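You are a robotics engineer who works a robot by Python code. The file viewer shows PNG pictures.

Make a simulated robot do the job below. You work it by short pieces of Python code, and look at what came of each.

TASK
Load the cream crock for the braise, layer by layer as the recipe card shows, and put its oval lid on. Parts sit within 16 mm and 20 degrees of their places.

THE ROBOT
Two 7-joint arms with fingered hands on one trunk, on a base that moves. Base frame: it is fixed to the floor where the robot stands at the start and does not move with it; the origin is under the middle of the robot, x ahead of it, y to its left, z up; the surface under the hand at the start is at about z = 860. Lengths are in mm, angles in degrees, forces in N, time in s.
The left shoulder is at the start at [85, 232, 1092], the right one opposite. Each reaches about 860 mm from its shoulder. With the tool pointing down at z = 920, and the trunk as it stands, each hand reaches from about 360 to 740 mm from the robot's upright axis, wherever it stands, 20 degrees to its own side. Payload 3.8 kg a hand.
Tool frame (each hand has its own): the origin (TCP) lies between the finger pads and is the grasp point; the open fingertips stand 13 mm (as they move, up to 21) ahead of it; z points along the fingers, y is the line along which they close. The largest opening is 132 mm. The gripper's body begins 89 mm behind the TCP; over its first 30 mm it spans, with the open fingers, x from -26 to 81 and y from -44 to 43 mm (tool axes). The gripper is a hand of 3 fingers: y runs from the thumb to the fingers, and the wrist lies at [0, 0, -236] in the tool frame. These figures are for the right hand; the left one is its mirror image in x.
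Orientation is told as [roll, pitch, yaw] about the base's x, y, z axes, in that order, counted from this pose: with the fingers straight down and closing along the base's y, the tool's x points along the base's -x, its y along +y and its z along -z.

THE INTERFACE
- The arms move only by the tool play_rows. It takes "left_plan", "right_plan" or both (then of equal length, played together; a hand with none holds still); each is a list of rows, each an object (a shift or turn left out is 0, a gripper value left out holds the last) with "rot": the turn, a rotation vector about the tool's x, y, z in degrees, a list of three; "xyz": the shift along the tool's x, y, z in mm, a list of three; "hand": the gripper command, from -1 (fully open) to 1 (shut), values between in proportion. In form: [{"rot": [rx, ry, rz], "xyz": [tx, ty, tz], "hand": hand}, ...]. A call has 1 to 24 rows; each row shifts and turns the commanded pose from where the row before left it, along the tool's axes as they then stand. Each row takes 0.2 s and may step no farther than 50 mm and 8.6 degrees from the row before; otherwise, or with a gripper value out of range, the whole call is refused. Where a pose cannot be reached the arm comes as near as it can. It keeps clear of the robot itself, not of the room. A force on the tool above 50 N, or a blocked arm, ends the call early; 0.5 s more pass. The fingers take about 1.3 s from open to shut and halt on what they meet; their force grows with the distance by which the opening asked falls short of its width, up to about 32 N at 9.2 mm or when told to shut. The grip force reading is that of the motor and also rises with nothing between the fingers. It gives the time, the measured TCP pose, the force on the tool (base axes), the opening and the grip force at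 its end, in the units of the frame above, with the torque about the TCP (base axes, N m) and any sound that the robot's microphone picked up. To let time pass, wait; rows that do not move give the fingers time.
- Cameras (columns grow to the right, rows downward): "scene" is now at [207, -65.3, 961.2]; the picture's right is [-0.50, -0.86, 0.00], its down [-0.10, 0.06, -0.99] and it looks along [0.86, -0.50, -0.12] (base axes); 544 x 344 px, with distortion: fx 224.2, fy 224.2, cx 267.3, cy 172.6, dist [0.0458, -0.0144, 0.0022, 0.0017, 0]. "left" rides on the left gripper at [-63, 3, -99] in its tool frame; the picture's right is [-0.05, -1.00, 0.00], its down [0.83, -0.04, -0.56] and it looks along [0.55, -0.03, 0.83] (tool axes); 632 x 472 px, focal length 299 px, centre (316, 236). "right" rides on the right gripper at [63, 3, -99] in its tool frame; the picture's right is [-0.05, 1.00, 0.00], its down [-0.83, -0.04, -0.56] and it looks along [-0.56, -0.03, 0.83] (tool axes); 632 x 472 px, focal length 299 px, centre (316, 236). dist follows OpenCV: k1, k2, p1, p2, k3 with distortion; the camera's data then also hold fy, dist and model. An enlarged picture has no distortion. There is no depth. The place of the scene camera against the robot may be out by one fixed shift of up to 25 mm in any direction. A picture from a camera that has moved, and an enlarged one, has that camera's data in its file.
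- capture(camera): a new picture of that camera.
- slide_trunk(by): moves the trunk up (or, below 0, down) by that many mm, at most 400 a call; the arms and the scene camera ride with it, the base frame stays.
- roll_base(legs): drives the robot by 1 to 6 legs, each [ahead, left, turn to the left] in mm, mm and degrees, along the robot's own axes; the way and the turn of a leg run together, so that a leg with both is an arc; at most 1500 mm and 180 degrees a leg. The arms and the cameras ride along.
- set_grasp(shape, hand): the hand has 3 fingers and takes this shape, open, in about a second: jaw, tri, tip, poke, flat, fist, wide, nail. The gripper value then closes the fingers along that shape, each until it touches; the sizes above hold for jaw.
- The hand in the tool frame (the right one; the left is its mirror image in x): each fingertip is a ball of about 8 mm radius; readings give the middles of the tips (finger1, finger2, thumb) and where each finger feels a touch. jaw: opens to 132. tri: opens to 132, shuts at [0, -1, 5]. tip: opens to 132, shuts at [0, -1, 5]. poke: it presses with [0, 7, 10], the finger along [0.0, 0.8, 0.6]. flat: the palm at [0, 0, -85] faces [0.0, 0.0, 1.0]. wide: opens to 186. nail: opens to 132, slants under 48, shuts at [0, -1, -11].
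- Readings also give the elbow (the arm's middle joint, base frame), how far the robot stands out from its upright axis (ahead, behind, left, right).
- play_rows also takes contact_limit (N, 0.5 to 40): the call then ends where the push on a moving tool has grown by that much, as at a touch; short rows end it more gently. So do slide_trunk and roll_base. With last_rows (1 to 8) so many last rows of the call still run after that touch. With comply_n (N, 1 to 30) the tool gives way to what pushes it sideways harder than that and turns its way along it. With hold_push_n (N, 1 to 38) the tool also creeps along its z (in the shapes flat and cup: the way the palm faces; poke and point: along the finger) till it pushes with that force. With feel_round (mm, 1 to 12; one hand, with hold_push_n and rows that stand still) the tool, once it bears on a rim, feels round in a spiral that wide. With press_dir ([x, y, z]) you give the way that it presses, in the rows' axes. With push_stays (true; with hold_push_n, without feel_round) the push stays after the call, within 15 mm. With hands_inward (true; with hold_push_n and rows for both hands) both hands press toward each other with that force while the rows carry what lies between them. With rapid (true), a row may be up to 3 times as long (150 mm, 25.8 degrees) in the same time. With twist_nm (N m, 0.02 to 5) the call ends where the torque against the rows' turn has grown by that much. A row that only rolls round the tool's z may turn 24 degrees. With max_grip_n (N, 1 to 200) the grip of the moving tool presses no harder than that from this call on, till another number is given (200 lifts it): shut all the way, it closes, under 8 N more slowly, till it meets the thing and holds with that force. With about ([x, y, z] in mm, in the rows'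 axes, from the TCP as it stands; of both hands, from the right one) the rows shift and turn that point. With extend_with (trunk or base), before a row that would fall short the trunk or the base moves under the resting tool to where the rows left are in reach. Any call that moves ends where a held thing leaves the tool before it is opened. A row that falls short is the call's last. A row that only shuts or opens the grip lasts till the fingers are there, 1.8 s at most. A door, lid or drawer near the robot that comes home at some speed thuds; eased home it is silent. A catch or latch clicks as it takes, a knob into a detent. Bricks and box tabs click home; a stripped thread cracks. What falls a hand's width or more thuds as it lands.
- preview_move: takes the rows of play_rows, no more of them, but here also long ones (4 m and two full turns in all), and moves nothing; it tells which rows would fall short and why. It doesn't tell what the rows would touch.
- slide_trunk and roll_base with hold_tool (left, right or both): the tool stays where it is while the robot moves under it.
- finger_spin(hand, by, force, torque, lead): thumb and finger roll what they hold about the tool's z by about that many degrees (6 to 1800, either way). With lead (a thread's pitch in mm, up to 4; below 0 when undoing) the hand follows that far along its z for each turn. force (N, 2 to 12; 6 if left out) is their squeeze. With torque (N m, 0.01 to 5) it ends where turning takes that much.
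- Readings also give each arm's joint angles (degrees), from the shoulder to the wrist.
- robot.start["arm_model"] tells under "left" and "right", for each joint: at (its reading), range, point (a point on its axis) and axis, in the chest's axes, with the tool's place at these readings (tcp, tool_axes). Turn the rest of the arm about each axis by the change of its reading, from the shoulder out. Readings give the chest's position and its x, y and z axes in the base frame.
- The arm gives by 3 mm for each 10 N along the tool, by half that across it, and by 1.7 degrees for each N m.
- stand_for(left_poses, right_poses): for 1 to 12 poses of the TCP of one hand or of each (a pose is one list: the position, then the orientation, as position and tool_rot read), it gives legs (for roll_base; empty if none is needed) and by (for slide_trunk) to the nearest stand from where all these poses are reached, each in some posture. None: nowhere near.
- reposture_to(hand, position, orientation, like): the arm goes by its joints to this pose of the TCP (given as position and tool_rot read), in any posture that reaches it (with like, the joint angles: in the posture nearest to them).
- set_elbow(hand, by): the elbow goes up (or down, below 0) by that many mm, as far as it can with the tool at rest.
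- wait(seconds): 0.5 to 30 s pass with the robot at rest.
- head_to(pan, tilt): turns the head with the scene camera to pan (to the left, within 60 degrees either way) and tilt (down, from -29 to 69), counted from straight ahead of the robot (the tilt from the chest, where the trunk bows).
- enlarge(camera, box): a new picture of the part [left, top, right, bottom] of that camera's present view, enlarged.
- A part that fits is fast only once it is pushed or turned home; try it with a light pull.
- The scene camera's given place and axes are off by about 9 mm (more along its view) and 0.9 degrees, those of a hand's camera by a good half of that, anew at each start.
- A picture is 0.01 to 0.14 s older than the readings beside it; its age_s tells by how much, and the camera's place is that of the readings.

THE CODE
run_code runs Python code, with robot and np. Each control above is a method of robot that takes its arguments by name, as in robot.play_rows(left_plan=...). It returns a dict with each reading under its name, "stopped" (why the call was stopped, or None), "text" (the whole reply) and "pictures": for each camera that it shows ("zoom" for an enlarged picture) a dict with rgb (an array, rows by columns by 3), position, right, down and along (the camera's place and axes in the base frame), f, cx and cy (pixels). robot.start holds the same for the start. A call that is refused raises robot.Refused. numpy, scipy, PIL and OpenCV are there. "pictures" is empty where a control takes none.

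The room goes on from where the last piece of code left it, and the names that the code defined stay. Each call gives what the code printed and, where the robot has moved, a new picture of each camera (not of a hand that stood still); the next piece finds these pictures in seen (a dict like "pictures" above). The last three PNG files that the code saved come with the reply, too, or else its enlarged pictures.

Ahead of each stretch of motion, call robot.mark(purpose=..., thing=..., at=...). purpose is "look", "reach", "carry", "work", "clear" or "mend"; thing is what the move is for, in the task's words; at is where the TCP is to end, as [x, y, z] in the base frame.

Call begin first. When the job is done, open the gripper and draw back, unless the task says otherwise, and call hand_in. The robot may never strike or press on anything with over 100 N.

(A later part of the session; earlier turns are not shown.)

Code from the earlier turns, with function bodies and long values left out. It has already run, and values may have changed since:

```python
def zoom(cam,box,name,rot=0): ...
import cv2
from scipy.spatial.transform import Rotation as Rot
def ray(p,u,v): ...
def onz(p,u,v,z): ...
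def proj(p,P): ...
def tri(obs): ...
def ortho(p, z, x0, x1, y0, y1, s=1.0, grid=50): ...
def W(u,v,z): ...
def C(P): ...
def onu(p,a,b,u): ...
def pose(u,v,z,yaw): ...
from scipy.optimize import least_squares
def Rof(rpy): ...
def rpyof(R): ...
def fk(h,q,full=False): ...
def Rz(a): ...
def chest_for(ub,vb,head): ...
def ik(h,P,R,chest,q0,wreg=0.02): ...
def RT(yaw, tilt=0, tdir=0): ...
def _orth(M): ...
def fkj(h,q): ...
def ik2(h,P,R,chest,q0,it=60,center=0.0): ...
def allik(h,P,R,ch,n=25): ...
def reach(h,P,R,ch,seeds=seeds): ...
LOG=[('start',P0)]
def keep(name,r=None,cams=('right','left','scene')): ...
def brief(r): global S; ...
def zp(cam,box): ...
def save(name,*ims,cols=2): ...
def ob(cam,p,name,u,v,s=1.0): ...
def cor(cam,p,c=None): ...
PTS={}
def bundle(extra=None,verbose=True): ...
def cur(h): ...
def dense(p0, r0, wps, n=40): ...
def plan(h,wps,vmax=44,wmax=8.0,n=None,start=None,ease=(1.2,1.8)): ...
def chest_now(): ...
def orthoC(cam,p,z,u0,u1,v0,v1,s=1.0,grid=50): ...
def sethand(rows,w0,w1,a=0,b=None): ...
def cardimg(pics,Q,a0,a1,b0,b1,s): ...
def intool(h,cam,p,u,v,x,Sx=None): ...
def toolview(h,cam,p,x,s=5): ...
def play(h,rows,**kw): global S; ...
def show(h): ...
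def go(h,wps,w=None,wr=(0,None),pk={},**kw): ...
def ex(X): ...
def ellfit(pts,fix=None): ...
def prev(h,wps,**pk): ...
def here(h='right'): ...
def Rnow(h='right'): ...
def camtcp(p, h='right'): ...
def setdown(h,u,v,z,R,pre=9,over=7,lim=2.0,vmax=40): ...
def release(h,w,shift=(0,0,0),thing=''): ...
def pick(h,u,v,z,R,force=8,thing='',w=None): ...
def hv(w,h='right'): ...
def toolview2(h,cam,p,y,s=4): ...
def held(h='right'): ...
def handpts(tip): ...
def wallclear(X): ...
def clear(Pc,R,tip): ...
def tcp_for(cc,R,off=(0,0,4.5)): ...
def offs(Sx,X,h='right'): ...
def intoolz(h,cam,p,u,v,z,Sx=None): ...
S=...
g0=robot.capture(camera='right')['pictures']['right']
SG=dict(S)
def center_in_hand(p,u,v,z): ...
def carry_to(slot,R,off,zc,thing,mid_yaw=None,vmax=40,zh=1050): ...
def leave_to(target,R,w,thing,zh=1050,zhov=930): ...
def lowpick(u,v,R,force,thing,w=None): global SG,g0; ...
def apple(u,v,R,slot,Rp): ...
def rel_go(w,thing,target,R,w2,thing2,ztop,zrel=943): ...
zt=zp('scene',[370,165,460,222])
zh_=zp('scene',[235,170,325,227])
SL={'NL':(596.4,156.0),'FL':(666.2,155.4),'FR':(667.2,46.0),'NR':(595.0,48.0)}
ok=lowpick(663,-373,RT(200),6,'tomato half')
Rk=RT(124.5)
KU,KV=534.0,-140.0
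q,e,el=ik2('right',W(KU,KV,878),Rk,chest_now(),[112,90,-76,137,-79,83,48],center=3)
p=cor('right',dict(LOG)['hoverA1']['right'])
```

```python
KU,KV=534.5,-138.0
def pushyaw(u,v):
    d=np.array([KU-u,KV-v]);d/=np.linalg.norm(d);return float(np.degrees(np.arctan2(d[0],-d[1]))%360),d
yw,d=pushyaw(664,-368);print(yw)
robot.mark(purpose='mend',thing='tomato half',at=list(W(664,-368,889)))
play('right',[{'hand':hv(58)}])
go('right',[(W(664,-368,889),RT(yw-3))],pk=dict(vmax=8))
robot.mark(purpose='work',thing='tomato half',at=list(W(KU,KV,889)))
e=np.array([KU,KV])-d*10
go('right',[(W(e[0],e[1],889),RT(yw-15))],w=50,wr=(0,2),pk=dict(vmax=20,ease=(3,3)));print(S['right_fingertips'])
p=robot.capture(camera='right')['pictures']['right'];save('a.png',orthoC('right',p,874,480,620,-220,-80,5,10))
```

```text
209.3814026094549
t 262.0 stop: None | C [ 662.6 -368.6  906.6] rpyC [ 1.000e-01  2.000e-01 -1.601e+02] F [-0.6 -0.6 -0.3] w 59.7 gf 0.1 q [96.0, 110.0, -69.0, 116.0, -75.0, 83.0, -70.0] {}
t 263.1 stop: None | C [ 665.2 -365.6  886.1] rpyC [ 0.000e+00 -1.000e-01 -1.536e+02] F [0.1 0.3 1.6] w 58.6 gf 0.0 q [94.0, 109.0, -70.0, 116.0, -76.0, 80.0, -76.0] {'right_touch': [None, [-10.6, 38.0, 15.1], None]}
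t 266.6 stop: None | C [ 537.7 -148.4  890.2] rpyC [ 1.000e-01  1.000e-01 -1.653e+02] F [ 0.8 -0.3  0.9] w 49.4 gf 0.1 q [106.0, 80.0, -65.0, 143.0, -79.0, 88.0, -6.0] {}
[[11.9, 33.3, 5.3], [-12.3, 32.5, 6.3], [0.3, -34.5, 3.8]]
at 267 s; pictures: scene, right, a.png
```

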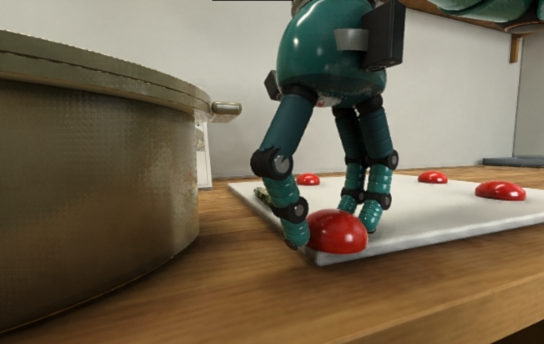

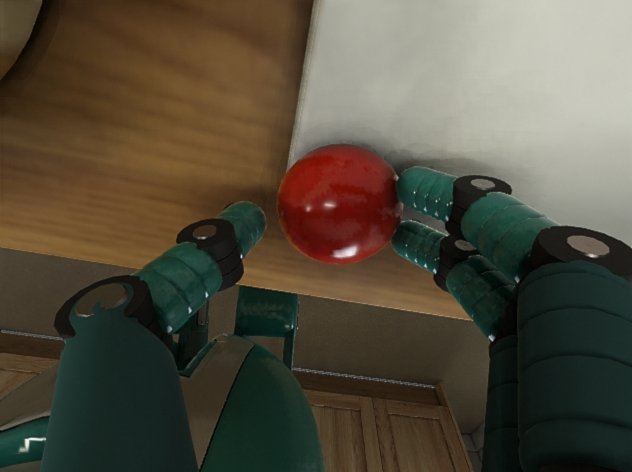

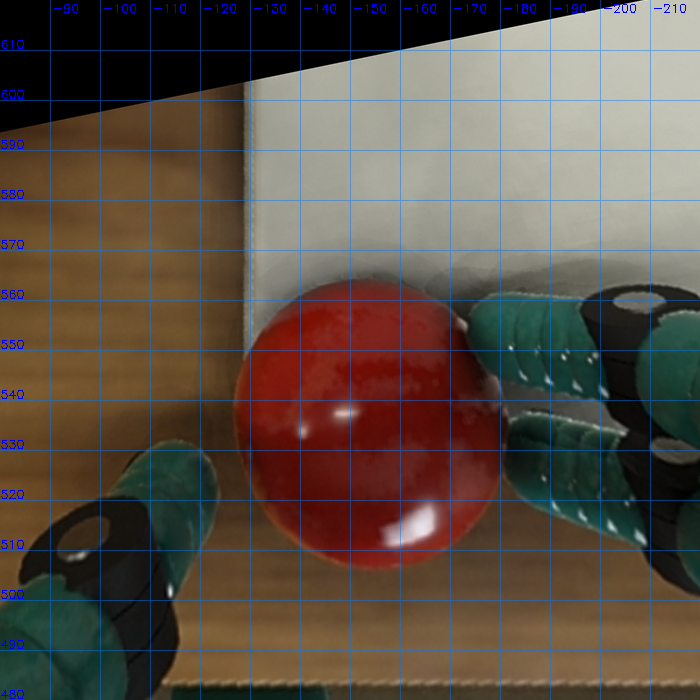

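```python
KU,KV=535.0,-138.5;Rk=RT(124.5)
def corner_turn(pre_wps,w0,yaw_end,vmax):
    rows,Pk,Rr=plan('right',pre_wps,vmax=vmax,ease=(2,3))
    for r_ in rows: r_['hand']=hv(w0)
    p,R=Pk[-1],Rr[-1]
    rows+=[{'hand':hv(w0)}]
    r2,Pk,Rr=plan('right',[(W(KU,KV,889),RT(yaw_end-7))],start=(p,R),n=1)
    r2[0]['hand']=hv(59);rows+=r2
    ang=np.degrees(Rot.from_matrix(Rr[-1].T@Rk).as_rotvec())[2];n=int(np.ceil(abs(ang)/18))
    rows+=[{'rot':[0,0,float(ang/n)]} for k in range(n)]
    return rows
rows=corner_turn([(W(534.7,-134,889.5),RT(186))],50,186,7)
pv=robot.preview_move(right_plan=rows)['text'];print(len(rows),pv[:200])
if 'every row is in reach' in pv: play('right',rows)
print(S['right_fingertips'])
p=robot.capture(camera='right')['pictures']['right'];save('a.png',orthoC('right',p,873,480,600,-200,-80,5,10),zp('scene',[250,180,400,300]))
```

```text
11 every row is in reach
right fingertips at the last pose, as now bent (base frame): [[412.0, -352.0, 884.0], [407.0, -328.0, 884.0], [475.0, -326.0, 885.0]]
t 269.1 stop: None | C [ 536.8 -137.5  888.1] rpyC [ -0.3  -0.3 124. ] F [0.3 0.6 0.3] w 57.7 gf 0.1 q [108.0, 78.0, -68.0, 143.0, -80.0, 86.0, 67.0] {}
[[12.1, 37.5, 4.8], [-12.8, 36.7, 5.1], [-0.1, -38.0, 4.4]]
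at 269 s; pictures: scene, right, a.png
```

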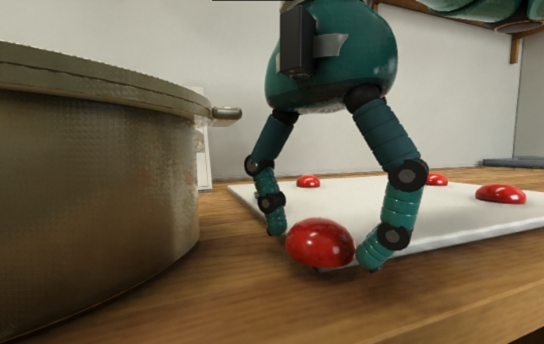

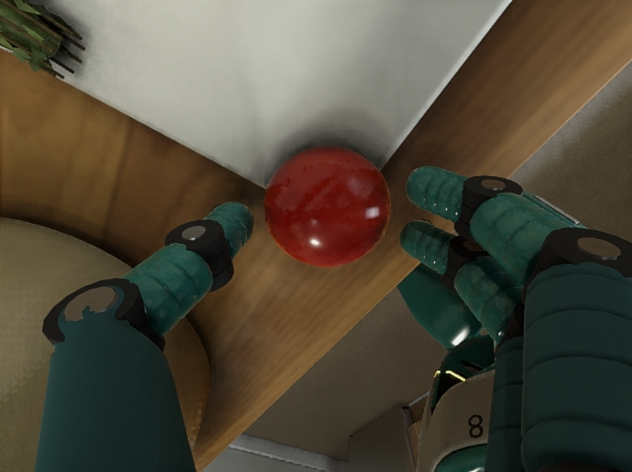

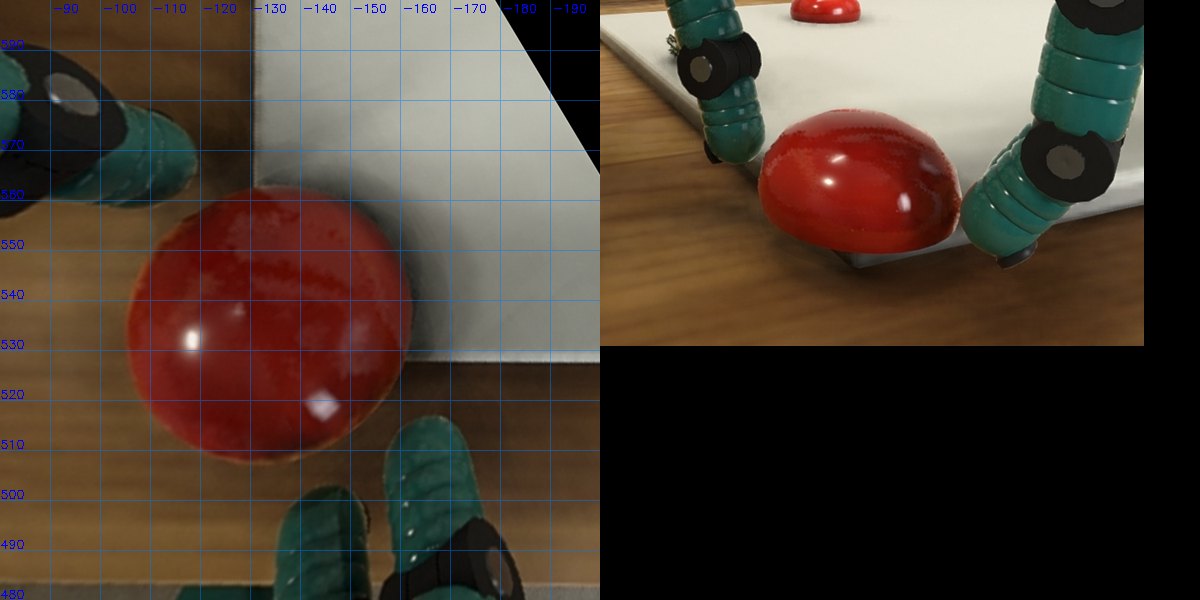

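```python
def cornergrip(u,v,slot):
    global SG,g0
    robot.mark(purpose='reach',thing='tomato half',at=list(W(u,v,878)))
    go('right',[(W(u,v,878.3),Rk)],pk=dict(vmax=4.5,ease=(0,0)),contact_limit=2.5)
    if here()[2]>882: return False
    play('right',[{'hand':1.0},{'hand':1.0}],max_grip_n=5);print('  tips',S['right_fingertips'],S.get('right_mean force'))
    SG=dict(S);g0=zp('scene',[250,180,400,300])
    if not held(): return False
    robot.mark(purpose='carry',thing='tomato half',at=list(W(*SL[slot],952)))
    c=here();go('right',[(W(c[0]+4,c[1]-4,c[2]+22),Rnow())],pk=dict(vmax=9));print(S['right_fingertips'])
    return held()
ok=cornergrip(536.3,-136.8,'FL')
save('a.png',g0,zp('scene',[250,150,400,270]))
```

```text
t 270.2 stop: None | C [ 536.3 -137.4  878.7] rpyC [  0.2   0.  124.7] F [-0.2 -0.3  0.4] w 57.7 gf 0.0 q [107.0, 77.0, -69.0, 143.0, -82.0, 86.0, 66.0] {}
t 271.5 stop: None | C [ 536.4 -137.4  878.6] rpyC [2.000e-01 1.000e-01 1.247e+02] F [0.5 0.4 0. ] w 45.3 gf 5.0 q [106.0, 77.0, -69.0, 143.0, -82.0, 86.0, 66.0] {'right_touch': [[8.7, 25.7, 4.0], [-9.6, 25.9, 4.4], [1.6, -25.3, 3.2]]}
  tips [[12.5, 30.2, 4.8], [-12.4, 30.3, 4.9], [-0.1, -32.3, 4.1]] [0.04, 0.02, 0.07]
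t 272.7 stop: None | C [ 539.9 -140.8  901.6] rpyC [  0.2  -0.  124.8] F [ 0.1 -0.4 -0.6] w 45.4 gf 5.4 q [109.0, 78.0, -67.0, 142.0, -78.0, 88.0, 64.0] {'right_touch': [[9.2, 24.4, 4.1], [-8.3, 25.4, 4.4], [1.4, -24.6, 3.2]]}
[[12.5, 30.2, 4.8], [-12.4, 30.3, 4.9], [-0.1, -32.3, 4.1]]
at 273 s; pictures: scene, right, a.png
```

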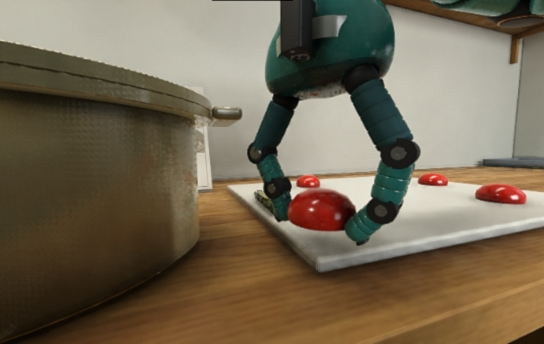

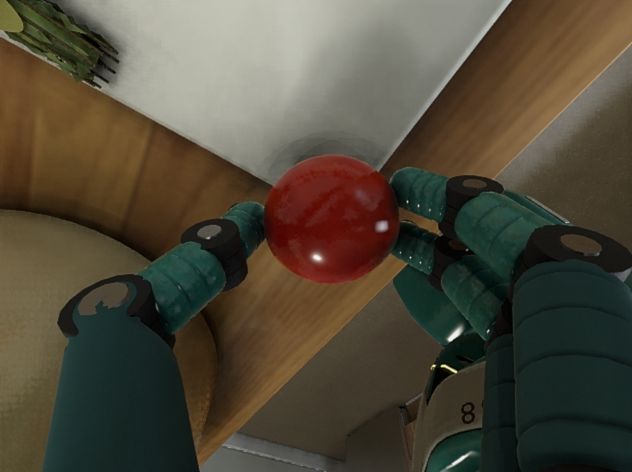

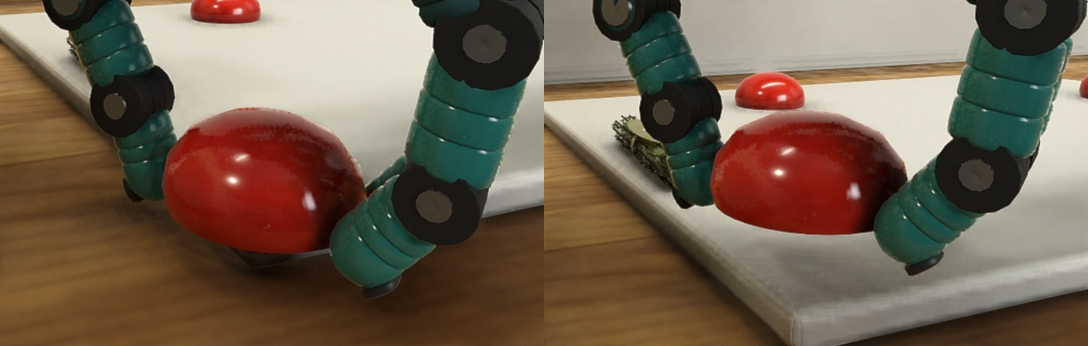

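```python
def tom_place(slot,Rp):
    t=carry_to(SL[slot],Rp,(0,0.3),953,'tomato half',vmax=34)
    if t is not None and held():
        go('right',[(W(t[0],t[1],951.5),Rp)],pk=dict(vmax=4,ease=(0,0)),contact_limit=1.2)
    save('b.png',zp('left',[130,160,310,295]))
tom_place('FL',RT(200))
```

```text
t 276.5 stop: None | C [664.8 155.4 974.5] rpyC [   0.    -0.2 -160. ] F [-0.8 -0.8  0.7] w 45.2 gf 4.7 q [131.0, 24.0, -74.0, 67.0, -77.0, 97.0, -27.0] {'right_touch': [[9.3, 25.5, 4.5], [-8.8, 24.9, 4.3], [0.9, -25.0, 3.3]]}
t 278.1 stop: None | C [667.4 156.4 951.7] rpyC [ 0.000e+00 -1.000e-01 -1.601e+02] F [-0.8  0.2 -0.5] w 45.2 gf 4.9 q [129.0, 24.0, -75.0, 68.0, -78.0, 95.0, -26.0] {'right_touch': [[8.6, 25.2, 4.4], [-9.1, 25.4, 3.7], [1.6, -25.0, 3.1]]}
at 278 s; pictures: scene, right, b.png
```

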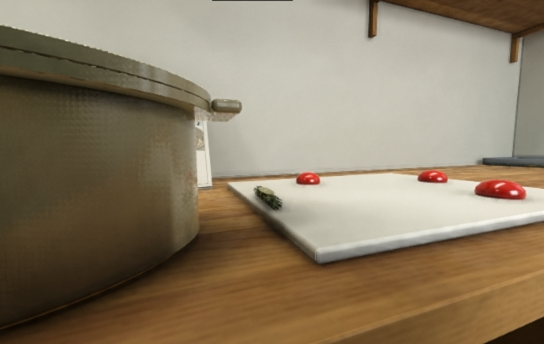

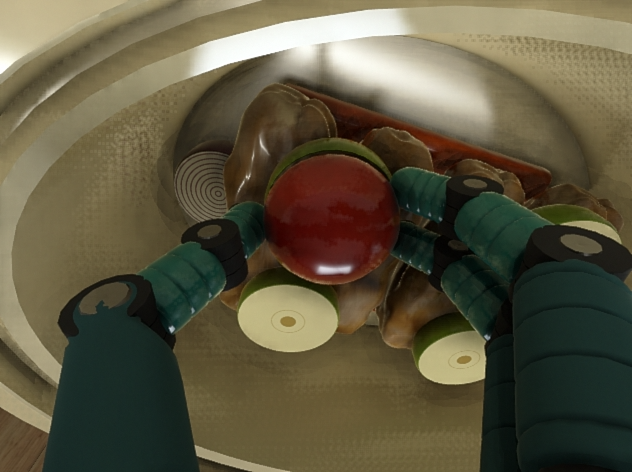

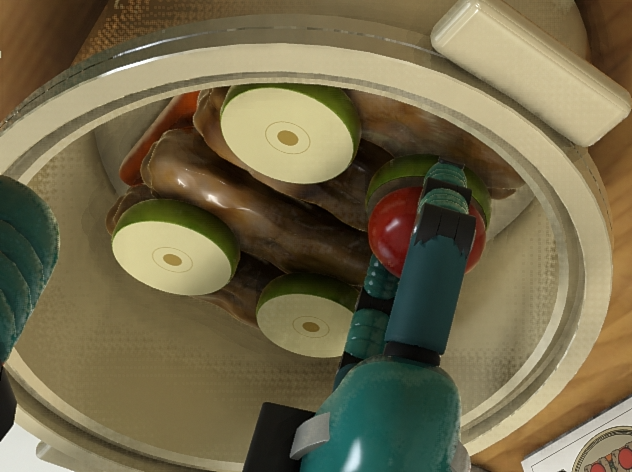

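```python
yw,d=pushyaw(591,-473);print(yw)
p2=rel_go(62,'tomato half',(591,-473),RT(yw),62,'tomato half',874,zrel=945)
```

```text
189.50398175922504
t 279.3 stop: None | C [667.3 156.2 951.7] rpyC [ 0.000e+00 -1.000e-01 -1.601e+02] F [ 0.6  0.2 -0.3] w 61.2 gf 0.0 q [129.0, 24.0, -75.0, 68.0, -78.0, 95.0, -26.0] {}
t 283.7 stop: None | C [ 592.3 -472.9  928.3] rpyC [  -0.3    0.4 -170.2] F [ 0.3 -0.4  0. ] w 61.3 gf 0.0 q [108.0, 131.0, -83.0, 117.0, -72.0, 85.0, -80.0] {}
at 284 s; pictures: scene, right, a.png, b.png
```

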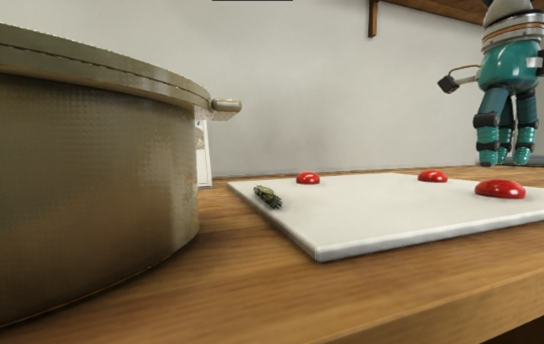

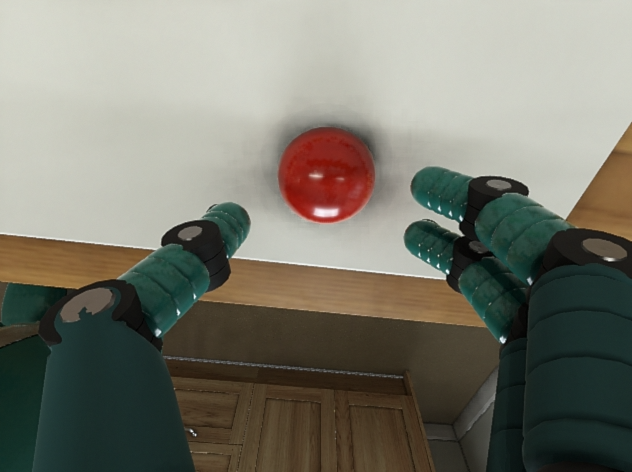

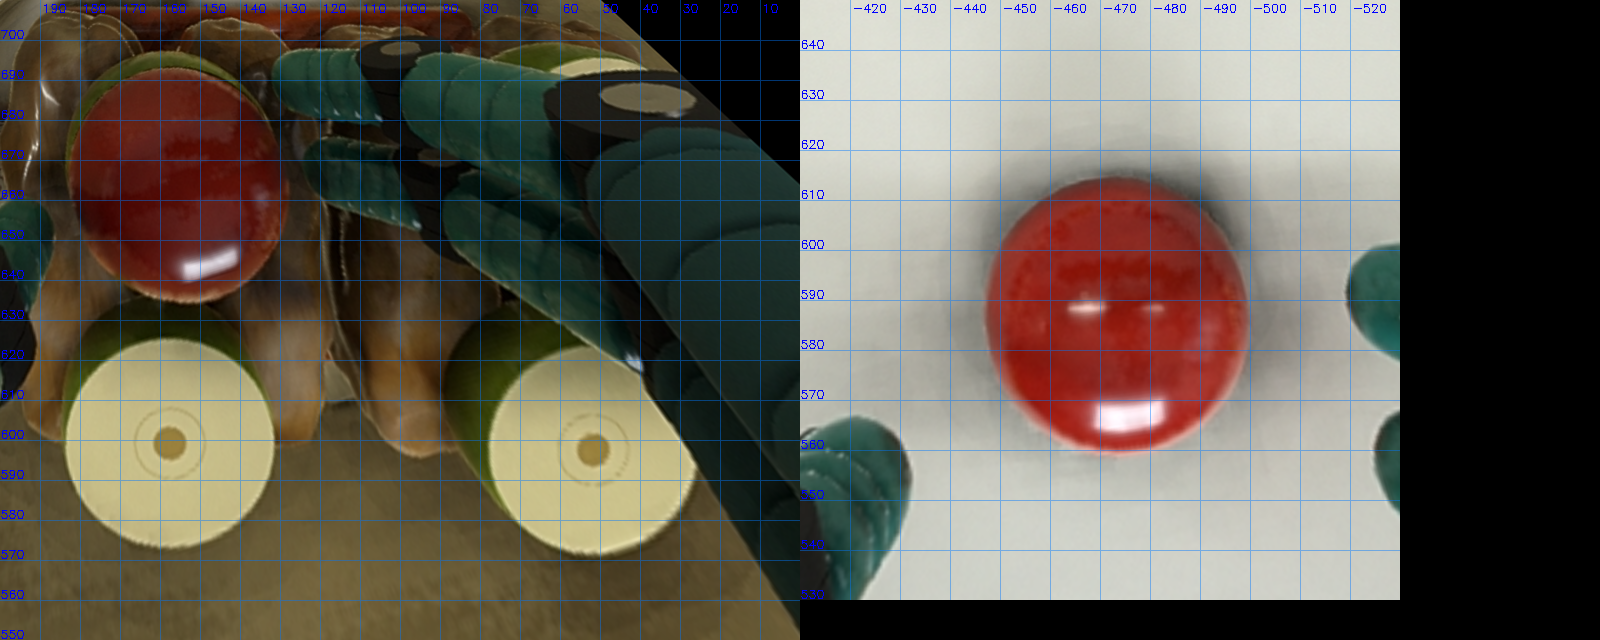

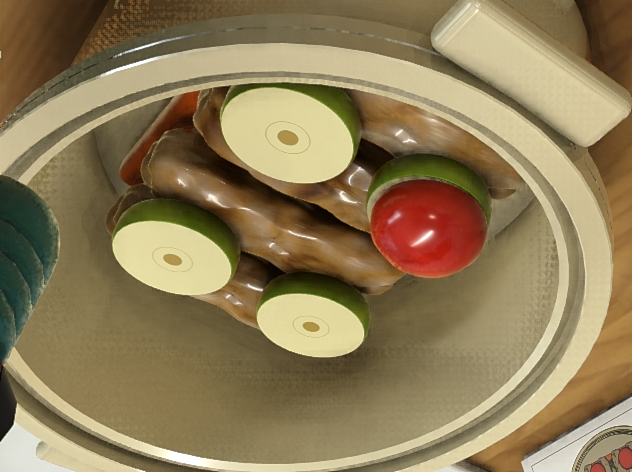

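```python
def redcenter(p,guess,z=873.5,rad=26.2):
    im=orthoC('right',p,z,guess[0]-45,guess[0]+45,guess[1]-45,guess[1]+45,4,0).astype(float)
    m=((im[...,0]>2.6*im[...,1])&(im[...,0]>45)).astype(np.uint8)
    m=cv2.morphologyEx(m,cv2.MORPH_CLOSE,np.ones((7,7),np.uint8))
    cs,_=cv2.findContours(m,cv2.RETR_EXTERNAL,cv2.CHAIN_APPROX_NONE)
    if not cs: return None
    c=max(cs,key=cv2.contourArea)
    if cv2.contourArea(c)<16*1500: return None
    c=c[:,0].astype(float);P=np.stack([guess[0]+45-(c[:,1]+.5)/4,guess[1]+45-(c[:,0]+.5)/4],1)
    cam=C(cor('right',p)['position'])[:2];m0=P.mean(0);d=(cam-m0)/np.linalg.norm(cam-m0)
    sel=((P-m0)@d)>5
    s=least_squares(lambda x:np.linalg.norm(P[sel]-x,axis=1)-rad,m0,loss='soft_l1',f_scale=.5)
    return s.x
print(redcenter(p2,(590,-473)))
def slide_to_corner(u,v,via=None):
    first=via or (KU,KV)
    d0=np.array(first)-[u,v];d0/=np.linalg.norm(d0);y0=float(np.degrees(np.arctan2(d0[0],-d0[1]))%360)
    yw,d=pushyaw(*(via or (u,v)));ye=max(yw-15,186) if yw>186 else yw
    e=np.array([KU,KV])-d*9
    wps=[(W(u,v,889.5),RT(y0),6)]+([(W(via[0],via[1],889.5),RT((y0+yw)/2),40)] if via else [])+[(W(e[0],e[1],889.5),RT(ye))]
    if not prev('right',wps): return None
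    robot.mark(purpose='reach',thing='tomato half',at=list(W(u,v,889.5)))
    go('right',[wps[0][:2]],pk=dict(vmax=16))
    robot.mark(purpose='work',thing='tomato half',at=list(W(KU,KV,889)))
    go('right',wps[1:],w=50,wr=(0,2),pk=dict(vmax=24,ease=(3,3)))
    c=here();tc=redcenter(robot.capture(camera='right')['pictures']['right'],c[:2]);print('tomato',tc)
    if S['stopped'] or tc is None or np.linalg.norm(tc-c[:2])>8: return None
    off=tc-c[:2];ye2=max(ye-8,180)
    rows=corner_turn([(W(KU-off[0]-0.5,KV-off[1]-0.5,889.5),RT(ye2))],50,ye2,7)
    pv=robot.preview_move(right_plan=rows)['text']
    if 'every row is in reach' not in pv: print(pv);return None
    play('right',rows)
    p=robot.capture(camera='right')['pictures']['right'];tc=redcenter(p,(KU,KV));print('tomato',tc)
    save('a.png',orthoC('right',p,873,480,600,-200,-80,5,10),zp('scene',[250,180,400,300]))
    return tc
tc=slide_to_corner(588.5,-473.5)
```

```text
[ 584.83952793 -472.79398672]
t 284.9 stop: None | C [ 587.1 -475.3  891. ] rpyC [ 1.000e-01  2.000e-01 -1.714e+02] F [-0.4  0.  -0.6] w 61.3 gf 0.0 q [107.0, 131.0, -90.0, 119.0, -75.0, 78.0, -78.0] {}
t 288.7 stop: None | C [ 535.8 -145.7  886.1] rpyC [   0.3   -0.2 -173.8] F [-0.7  0.2  1. ] w 50.1 gf 0.1 q [89.0, 72.0, -46.0, 142.0, -81.0, 100.0, 5.0] {}
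tomato [ 534.19820117 -148.42942689]
t 291.0 stop: None | C [ 535.5 -138.2  889.8] rpyC [-1.000e-01  0.000e+00  1.244e+02] F [ 0.1 -0.4  0.1] w 58.3 gf 0.1 q [92.0, 72.0, -48.0, 142.0, -81.0, 99.0, 68.0] {}
tomato [ 534.93536911 -139.55564239]
at 291 s; pictures: scene, right, a.png
```

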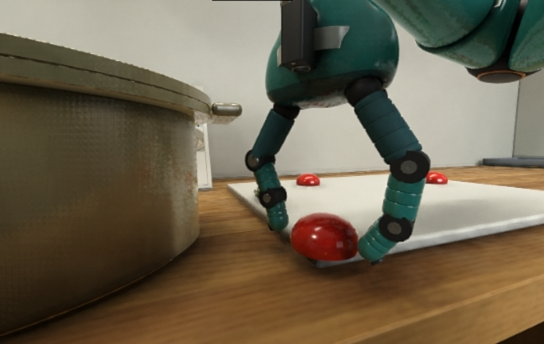

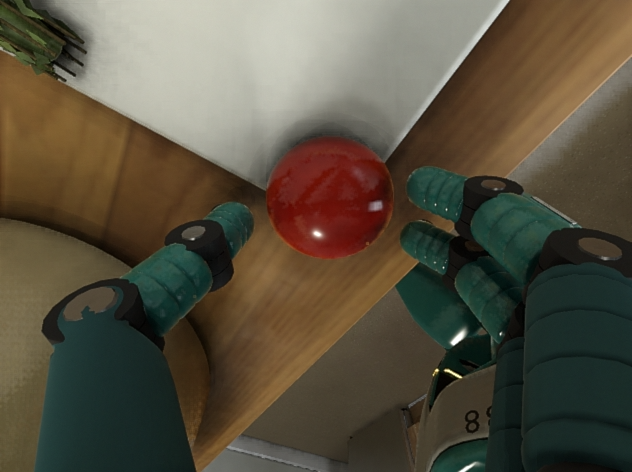

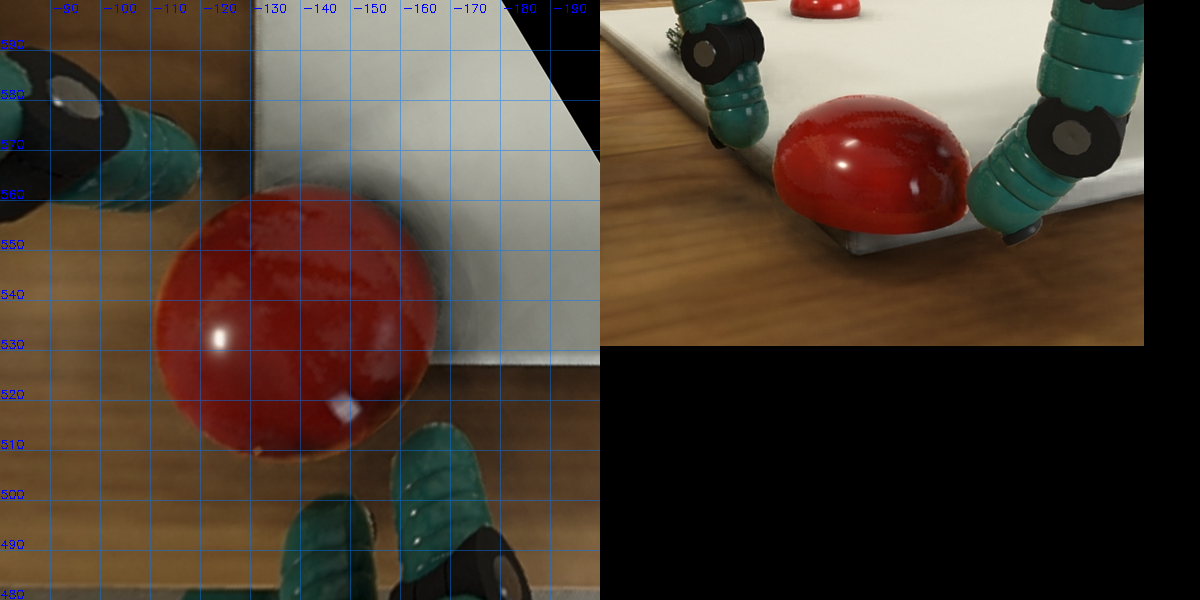

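```python
print('elbow',C(S['right_elbow']))
ok=cornergrip(535.7,-140,'NL')
print('elbow',C(S['right_elbow']))
if ok:
    t=carry_to(SL['NL'],RT(160),(0,0.3),953,'tomato half',vmax=34);print('elbow',C(S['right_elbow']))
    if t is not None and held() and S['right_elbow'][2]>1110:
        go('right',[(W(t[0],t[1],951.5),RT(160))],pk=dict(vmax=4,ease=(0,0)),contact_limit=1.2)
    save('b.png',zp('left',[130,160,310,295]))
```

```text
elbow [ 570.85070757 -430.69794482 1076.        ]
t 292.0 stop: None | C [ 534.3 -140.9  878.2] rpyC [ -0.2   0.  124.6] F [0.1 0.9 0.4] w 58.3 gf 0.0 q [90.0, 72.0, -48.0, 143.0, -83.0, 98.0, 68.0] {}
t 293.5 stop: None | C [ 534.3 -140.8  878. ] rpyC [-1.000e-01  0.000e+00  1.246e+02] F [-0.4 -0.7 -0.2] w 45.4 gf 5.1 q [90.0, 72.0, -49.0, 143.0, -83.0, 98.0, 68.0] {'right_touch': [[10.3, 22.9, 4.0], [-8.8, 20.6, 4.8], [0.7, -27.1, 2.4]]}
  tips [[11.0, 28.9, 5.1], [-11.4, 26.9, 5.4], [-0.6, -34.0, 3.7]] [0.0, 0.05, -0.12]
t 294.8 stop: None | C [ 538.4 -144.2  901. ] rpyC [-1.000e-01  0.000e+00  1.246e+02] F [-0.4  0.4 -0.4] w 45.0 gf 4.1 q [92.0, 73.0, -46.0, 142.0, -79.0, 99.0, 67.0] {'right_touch': [[9.7, 23.3, 4.0], [-9.0, 21.0, 4.5], [1.4, -26.9, 3.2]]}
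[[11.0, 28.9, 5.1], [-11.4, 26.9, 5.4], [-0.6, -34.0, 3.7]]
elbow [ 566.63261088 -438.51955976 1081.5       ]
t 298.5 stop: None | C [596.4 155.9 973.6] rpyC [-1.0e-01 -4.0e-01  1.6e+02] F [ 0.4 -0.5  0.3] w 44.7 gf 5.2 q [132.0, 26.0, -74.0, 82.0, -74.0, 95.0, 26.0] {'right_touch': [[10.0, 22.7, 4.9], [-9.0, 21.1, 4.1], [0.8, -27.5, 3.4]]}
elbow [ 603.63450636 -144.63237098 1180.2       ]
t 300.4 stop: stopped in row 6 (right hand): the force on the tool changed by as much as was asked; the commanded pose now lies on the row's line, as far along as the tool got | C [598.8 154.8 956.5] rpyC [0.000e+00 1.000e-01 1.599e+02] F [0.1 0.9 0.2] w 45.0 gf 4.8 q [131.0, 26.0, -75.0, 83.0, -76.0, 93.0, 27.0] {'right_touch': [[10.1, 21.2, 3.7], [-9.7, 20.2, 4.0], [2.4, -28.3, 3.1]]}
at 300 s; pictures: scene, right, b.png
```

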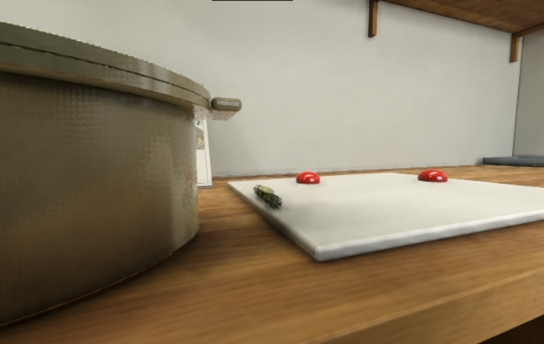

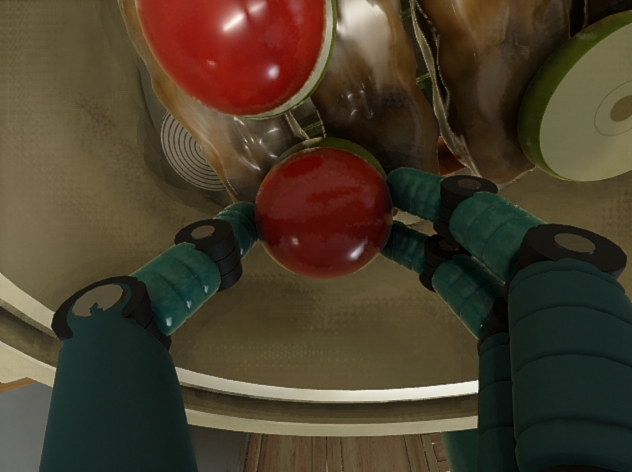

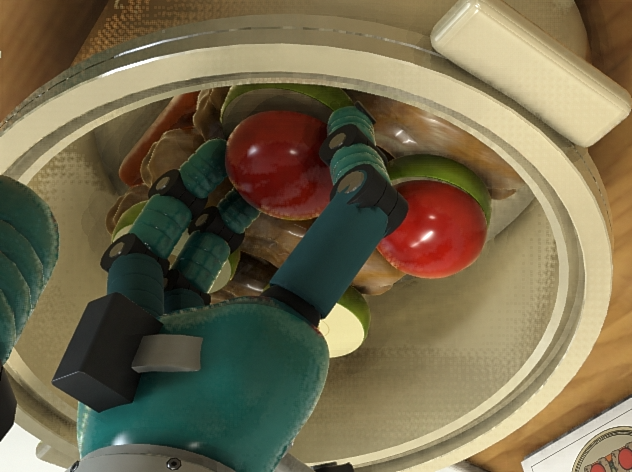

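```python
go('right',[(W(594.5,154.2,957),RT(160),2),(W(594.3,154.2,952),RT(160))],pk=dict(vmax=3.5,ease=(0,0)),contact_limit=2)
save('b.png',zp('left',[130,160,310,295]))
```

```text
t 301.4 stop: None | C [592.8 155.7 952.1] rpyC [-1.0e-01  1.0e-01  1.6e+02] F [-0.8 -0.4 -0.5] w 45.0 gf 5.0 q [130.0, 26.0, -75.0, 84.0, -76.0, 93.0, 28.0] {'right_touch': [[10.0, 22.0, 5.4], [-9.1, 20.2, 4.0], [1.6, -27.3, 2.3]]}
at 301 s; pictures: scene, right, b.png
```

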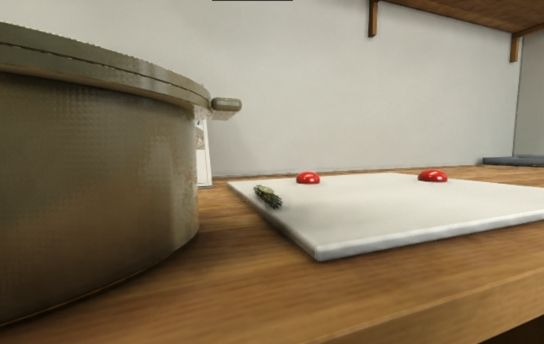

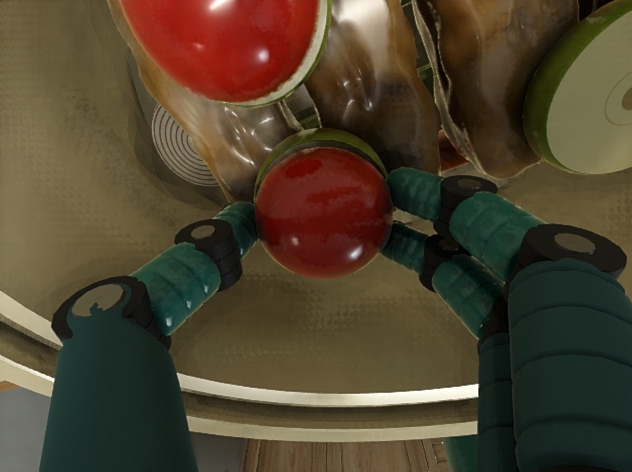

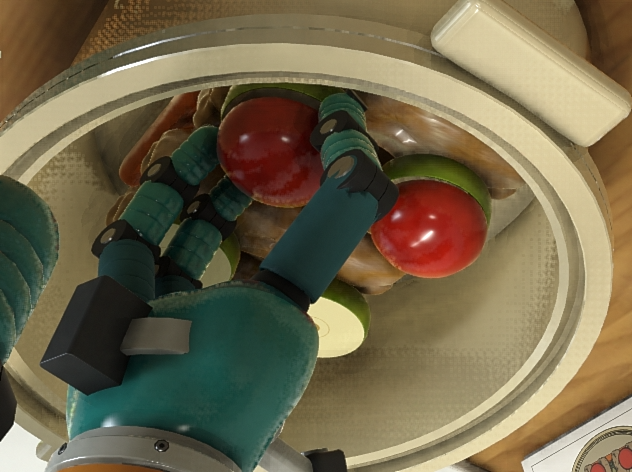

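```python
yw,d=pushyaw(730,-542);print(yw)
p2=rel_go(65,'tomato half',(729,-542),RT(yw),62,'tomato half',874,zrel=945);print(redcenter(p2,(729,-542)))
```

```text
205.7931487557021
t 302.5 stop: None | C [592.7 155.8 952. ] rpyC [-1.000e-01  1.000e-01  1.599e+02] F [-0.5  0.5 -0.5] w 64.3 gf 0.1 q [130.0, 26.0, -75.0, 84.0, -76.0, 93.0, 28.0] {}
t 307.2 stop: None | C [ 728.9 -542.   931.5] rpyC [  -0.2    0.  -154.1] F [-0.3 -0.7 -1. ] w 63.1 gf 0.0 q [97.0, 108.0, -72.0, 76.0, -74.0, 91.0, -112.0] {}
[ 726.51372302 -544.64752958]
at 307 s; pictures: scene, right, a.png, b.png
```

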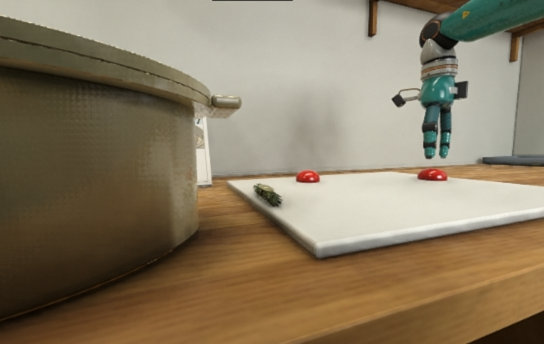

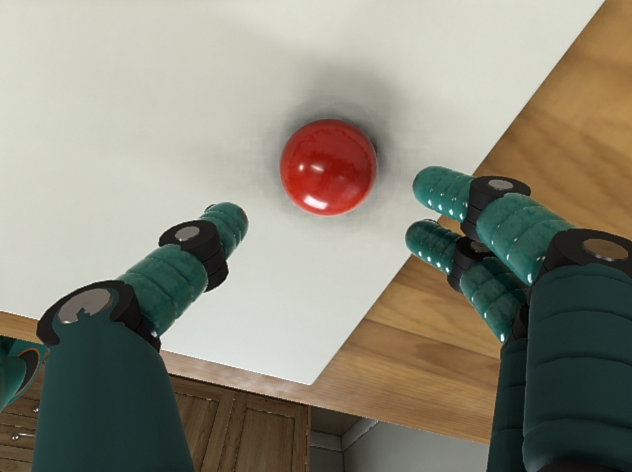

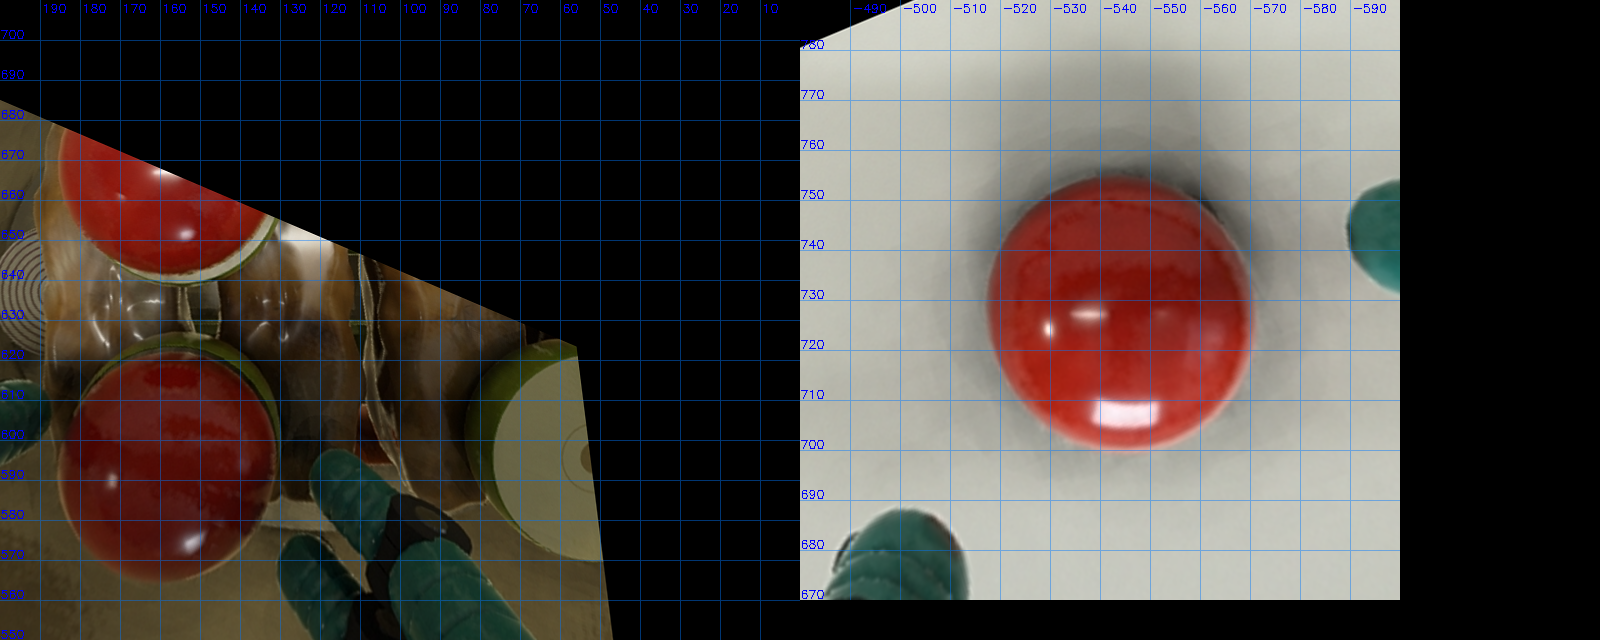

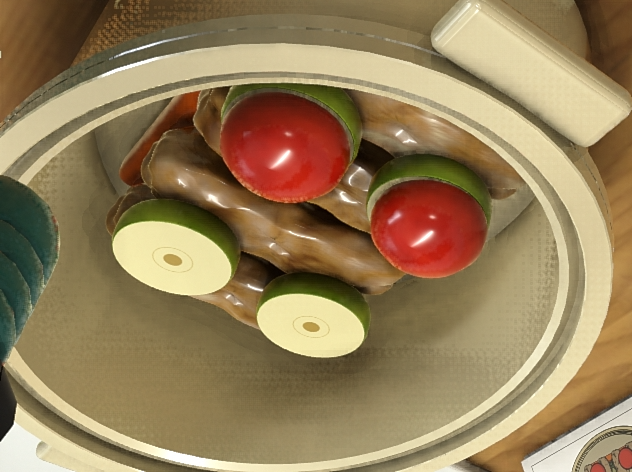

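```python
redcenter.__defaults__=(873.5,24.3)
print(redcenter(p2,(729,-542)))
KU,KV=535.0,-138.5
tc=slide_to_corner(728.5,-544)
print('elbow',C(S['right_elbow']))
```

```text
[ 728.43556531 -543.43387461]
t 308.5 stop: None | C [ 730.3 -545.3  888.8] rpyC [   0.2   -0.2 -154.5] F [ 0.3 -0.4 -0.6] w 63.1 gf 0.0 q [92.0, 107.0, -75.0, 77.0, -73.0, 84.0, -112.0] {}
t 313.2 stop: None | C [ 540.2 -146.   888.9] rpyC [ 1.000e-01  3.000e-01 -1.695e+02] F [ 0.2 -0.3  0.1] w 50.5 gf 0.0 q [112.0, 80.0, -70.0, 143.0, -78.0, 86.0, -2.0] {}
tomato [ 537.90673629 -148.74801368]
t 315.5 stop: None | C [ 534.4 -137.   889.7] rpyC [-1.000e-01 -1.000e-01  1.245e+02] F [-0.3 -0.3 -0.5] w 59.3 gf 0.1 q [114.0, 79.0, -74.0, 143.0, -78.0, 84.0, 66.0] {}
tomato [ 535.31682515 -140.32320957]
elbow [ 558.80213815 -437.66299866 1149.9       ]
at 315 s; pictures: scene, right, a.png
```

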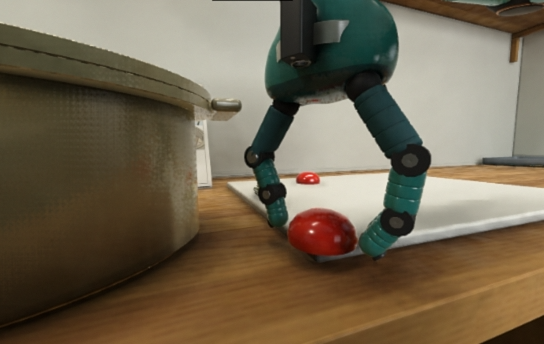

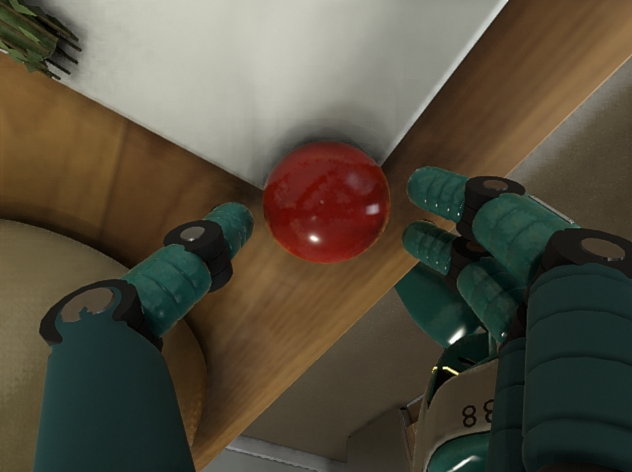

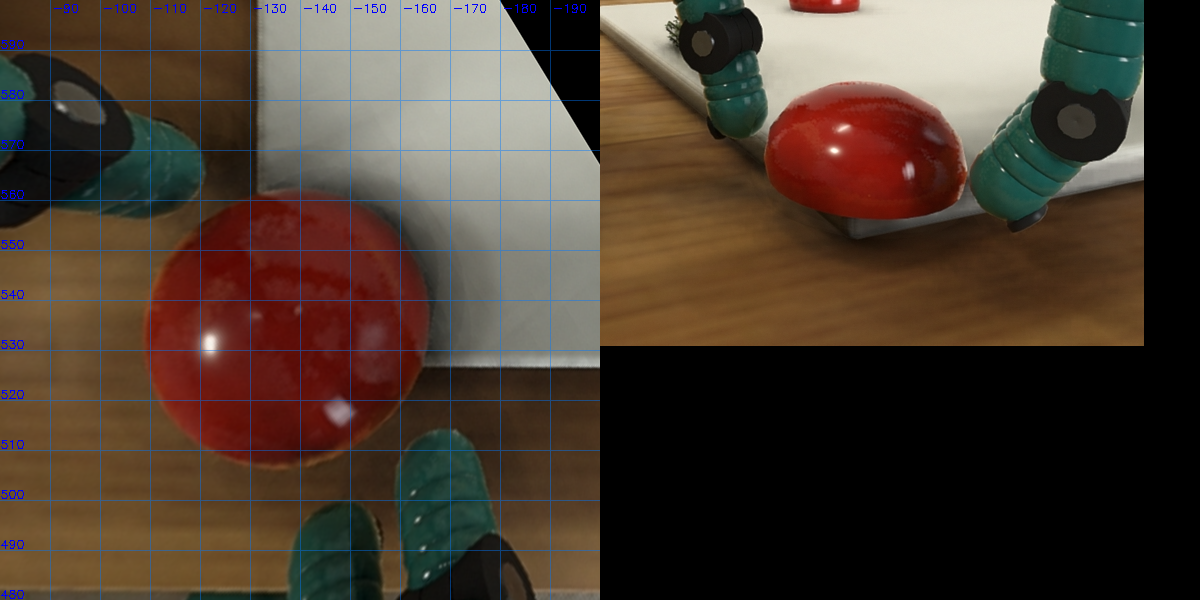

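```python
def tom_place(slot,Rp):
    tips=S['right_fingertips'];yc=(tips[2][1]+32.3+(tips[0][1]+tips[1][1])/2-30.2)/2+0.3;print('yc',yc)
    t=carry_to(SL[slot],Rp,(0.5,yc),953,'tomato half',vmax=34);print('elbow',C(S['right_elbow']))
    if t is not None and held() and S['right_elbow'][2]>1110:
        go('right',[(W(t[0],t[1],951.7),Rp)],pk=dict(vmax=4,ease=(0,0)),contact_limit=1.8)
    save('b.png',zp('left',[130,160,310,295]))
if cornergrip(535.6,-139.7,'FR'): tom_place('FR',RT(155))
```

```text
t 316.4 stop: None | C [ 535.6 -141.8  878.2] rpyC [ 0.000e+00 -1.000e-01  1.246e+02] F [ 0.7 -0.5  0.9] w 59.3 gf 0.0 q [113.0, 79.0, -75.0, 143.0, -80.0, 83.0, 65.0] {}
t 317.9 stop: None | C [ 535.5 -141.7  878.5] rpyC [ 0.000e+00 -1.000e-01  1.246e+02] F [-1.1  0.7  0.8] w 47.6 gf 4.9 q [113.0, 79.0, -75.0, 143.0, -80.0, 83.0, 65.0] {'right_touch': [[15.1, 24.3, 7.7], [-9.7, 21.9, 3.7], [3.6, -28.8, 4.2]]}
  tips [[11.3, 28.8, 5.4], [-12.0, 28.4, 4.0], [0.4, -35.0, 4.7]] [-0.25, 0.39, 0.38]
t 319.0 stop: None | C [ 540.7 -144.5  900.3] rpyC [1.000e-01 0.000e+00 1.247e+02] F [-0.1 -0.6  0.9] w 46.1 gf 5.5 q [115.0, 81.0, -72.0, 142.0, -76.0, 85.0, 63.0] {'right_touch': [[8.4, 21.5, 3.4], [-9.9, 21.8, 4.3], [1.1, -27.6, 2.4]]}
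[[11.8, 26.8, 4.4], [-12.3, 27.4, 4.8], [0.4, -35.0, 4.7]]
yc -2.6000000000000005
t 322.4 stop: None | C [664.9  42.4 973.6] rpyC [0.000e+00 1.000e-01 1.547e+02] F [-0.1 -0.5 -0.2] w 46.0 gf 5.3 q [127.0, 45.0, -72.0, 92.0, -75.0, 97.0, 22.0] {'right_touch': [[9.0, 20.8, 3.0], [-10.3, 20.6, 4.4], [1.1, -27.7, 2.1]]}
elbow [ 621.69021385 -250.20017585 1164.        ]
t 324.6 stop: stopped in row 6 (right hand): the force on the tool changed by as much as was asked; the commanded pose now lies on the row's line, as far along as the tool got | C [666.8  45.  953.6] rpyC [  0.2   0.2 155.1] F [0.3 0.  1.6] w 43.9 gf 4.5 q [125.0, 44.0, -73.0, 92.0, -77.0, 95.0, 22.0] {'right_touch': [[10.0, 21.7, 9.0], [-9.1, 20.7, 4.4], [1.1, -27.7, 3.2]]}
at 325 s; pictures: scene, right, b.png
```

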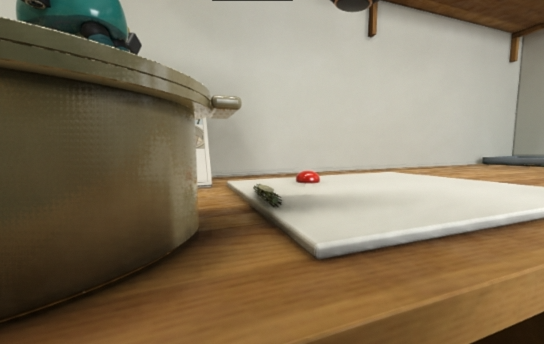

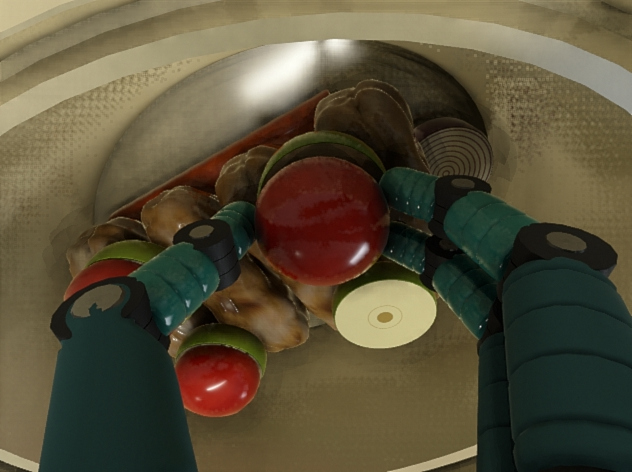

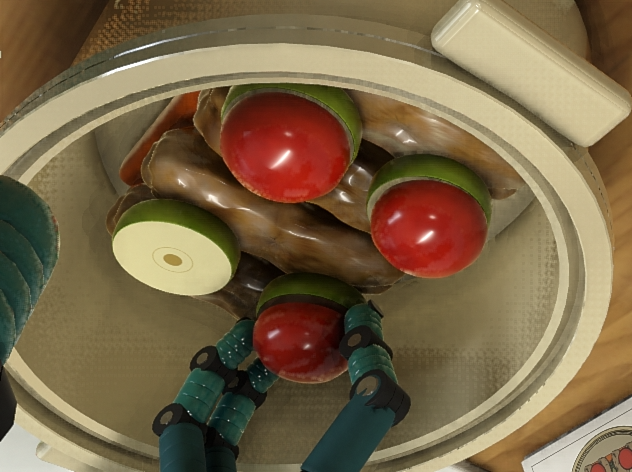

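```python
release('right',65,(0.5,-0.8,1.0),'tomato half')
p=robot.capture(camera='right')['pictures']['right'];LOG.append(('rel',{'right':p}))
via=(620,-250);d0=np.array(via)-[813,-291];y0=float(np.degrees(np.arctan2(d0[0],-d0[1]))%360);print(y0)
leave_to((813,-291),RT(y0-8),62,'tomato half')
p2=robot.capture(camera='right')['pictures']['right'];print(redcenter(p2,(813,-291)))
save('a.png',orthoC('right',p,945,550,710,0,200,4,10),orthoC('right',p2,874,750,870,-350,-230,5,10))
save('b.png',zp('left',[130,160,310,295]))
```

```text
t 325.4 stop: None | C [667.5  44.9 955.4] rpyC [1.000e-01 1.000e-01 1.551e+02] F [-0.5  0.1 -1.1] w 52.4 gf 0.1 q [125.0, 44.0, -73.0, 92.0, -77.0, 96.0, 22.0] {}
258.00665127641304
t 329.1 stop: None | C [ 812.6 -291.4  926.8] rpyC [  -0.6    0.  -109.8] F [-0.5  0.7 -0.1] w 61.7 gf 0.0 q [112.0, 80.0, -76.0, 79.0, -79.0, 94.0, -124.0] {}
[ 812.6169448  -291.24988581]
at 329 s; pictures: scene, right, a.png, b.png
```

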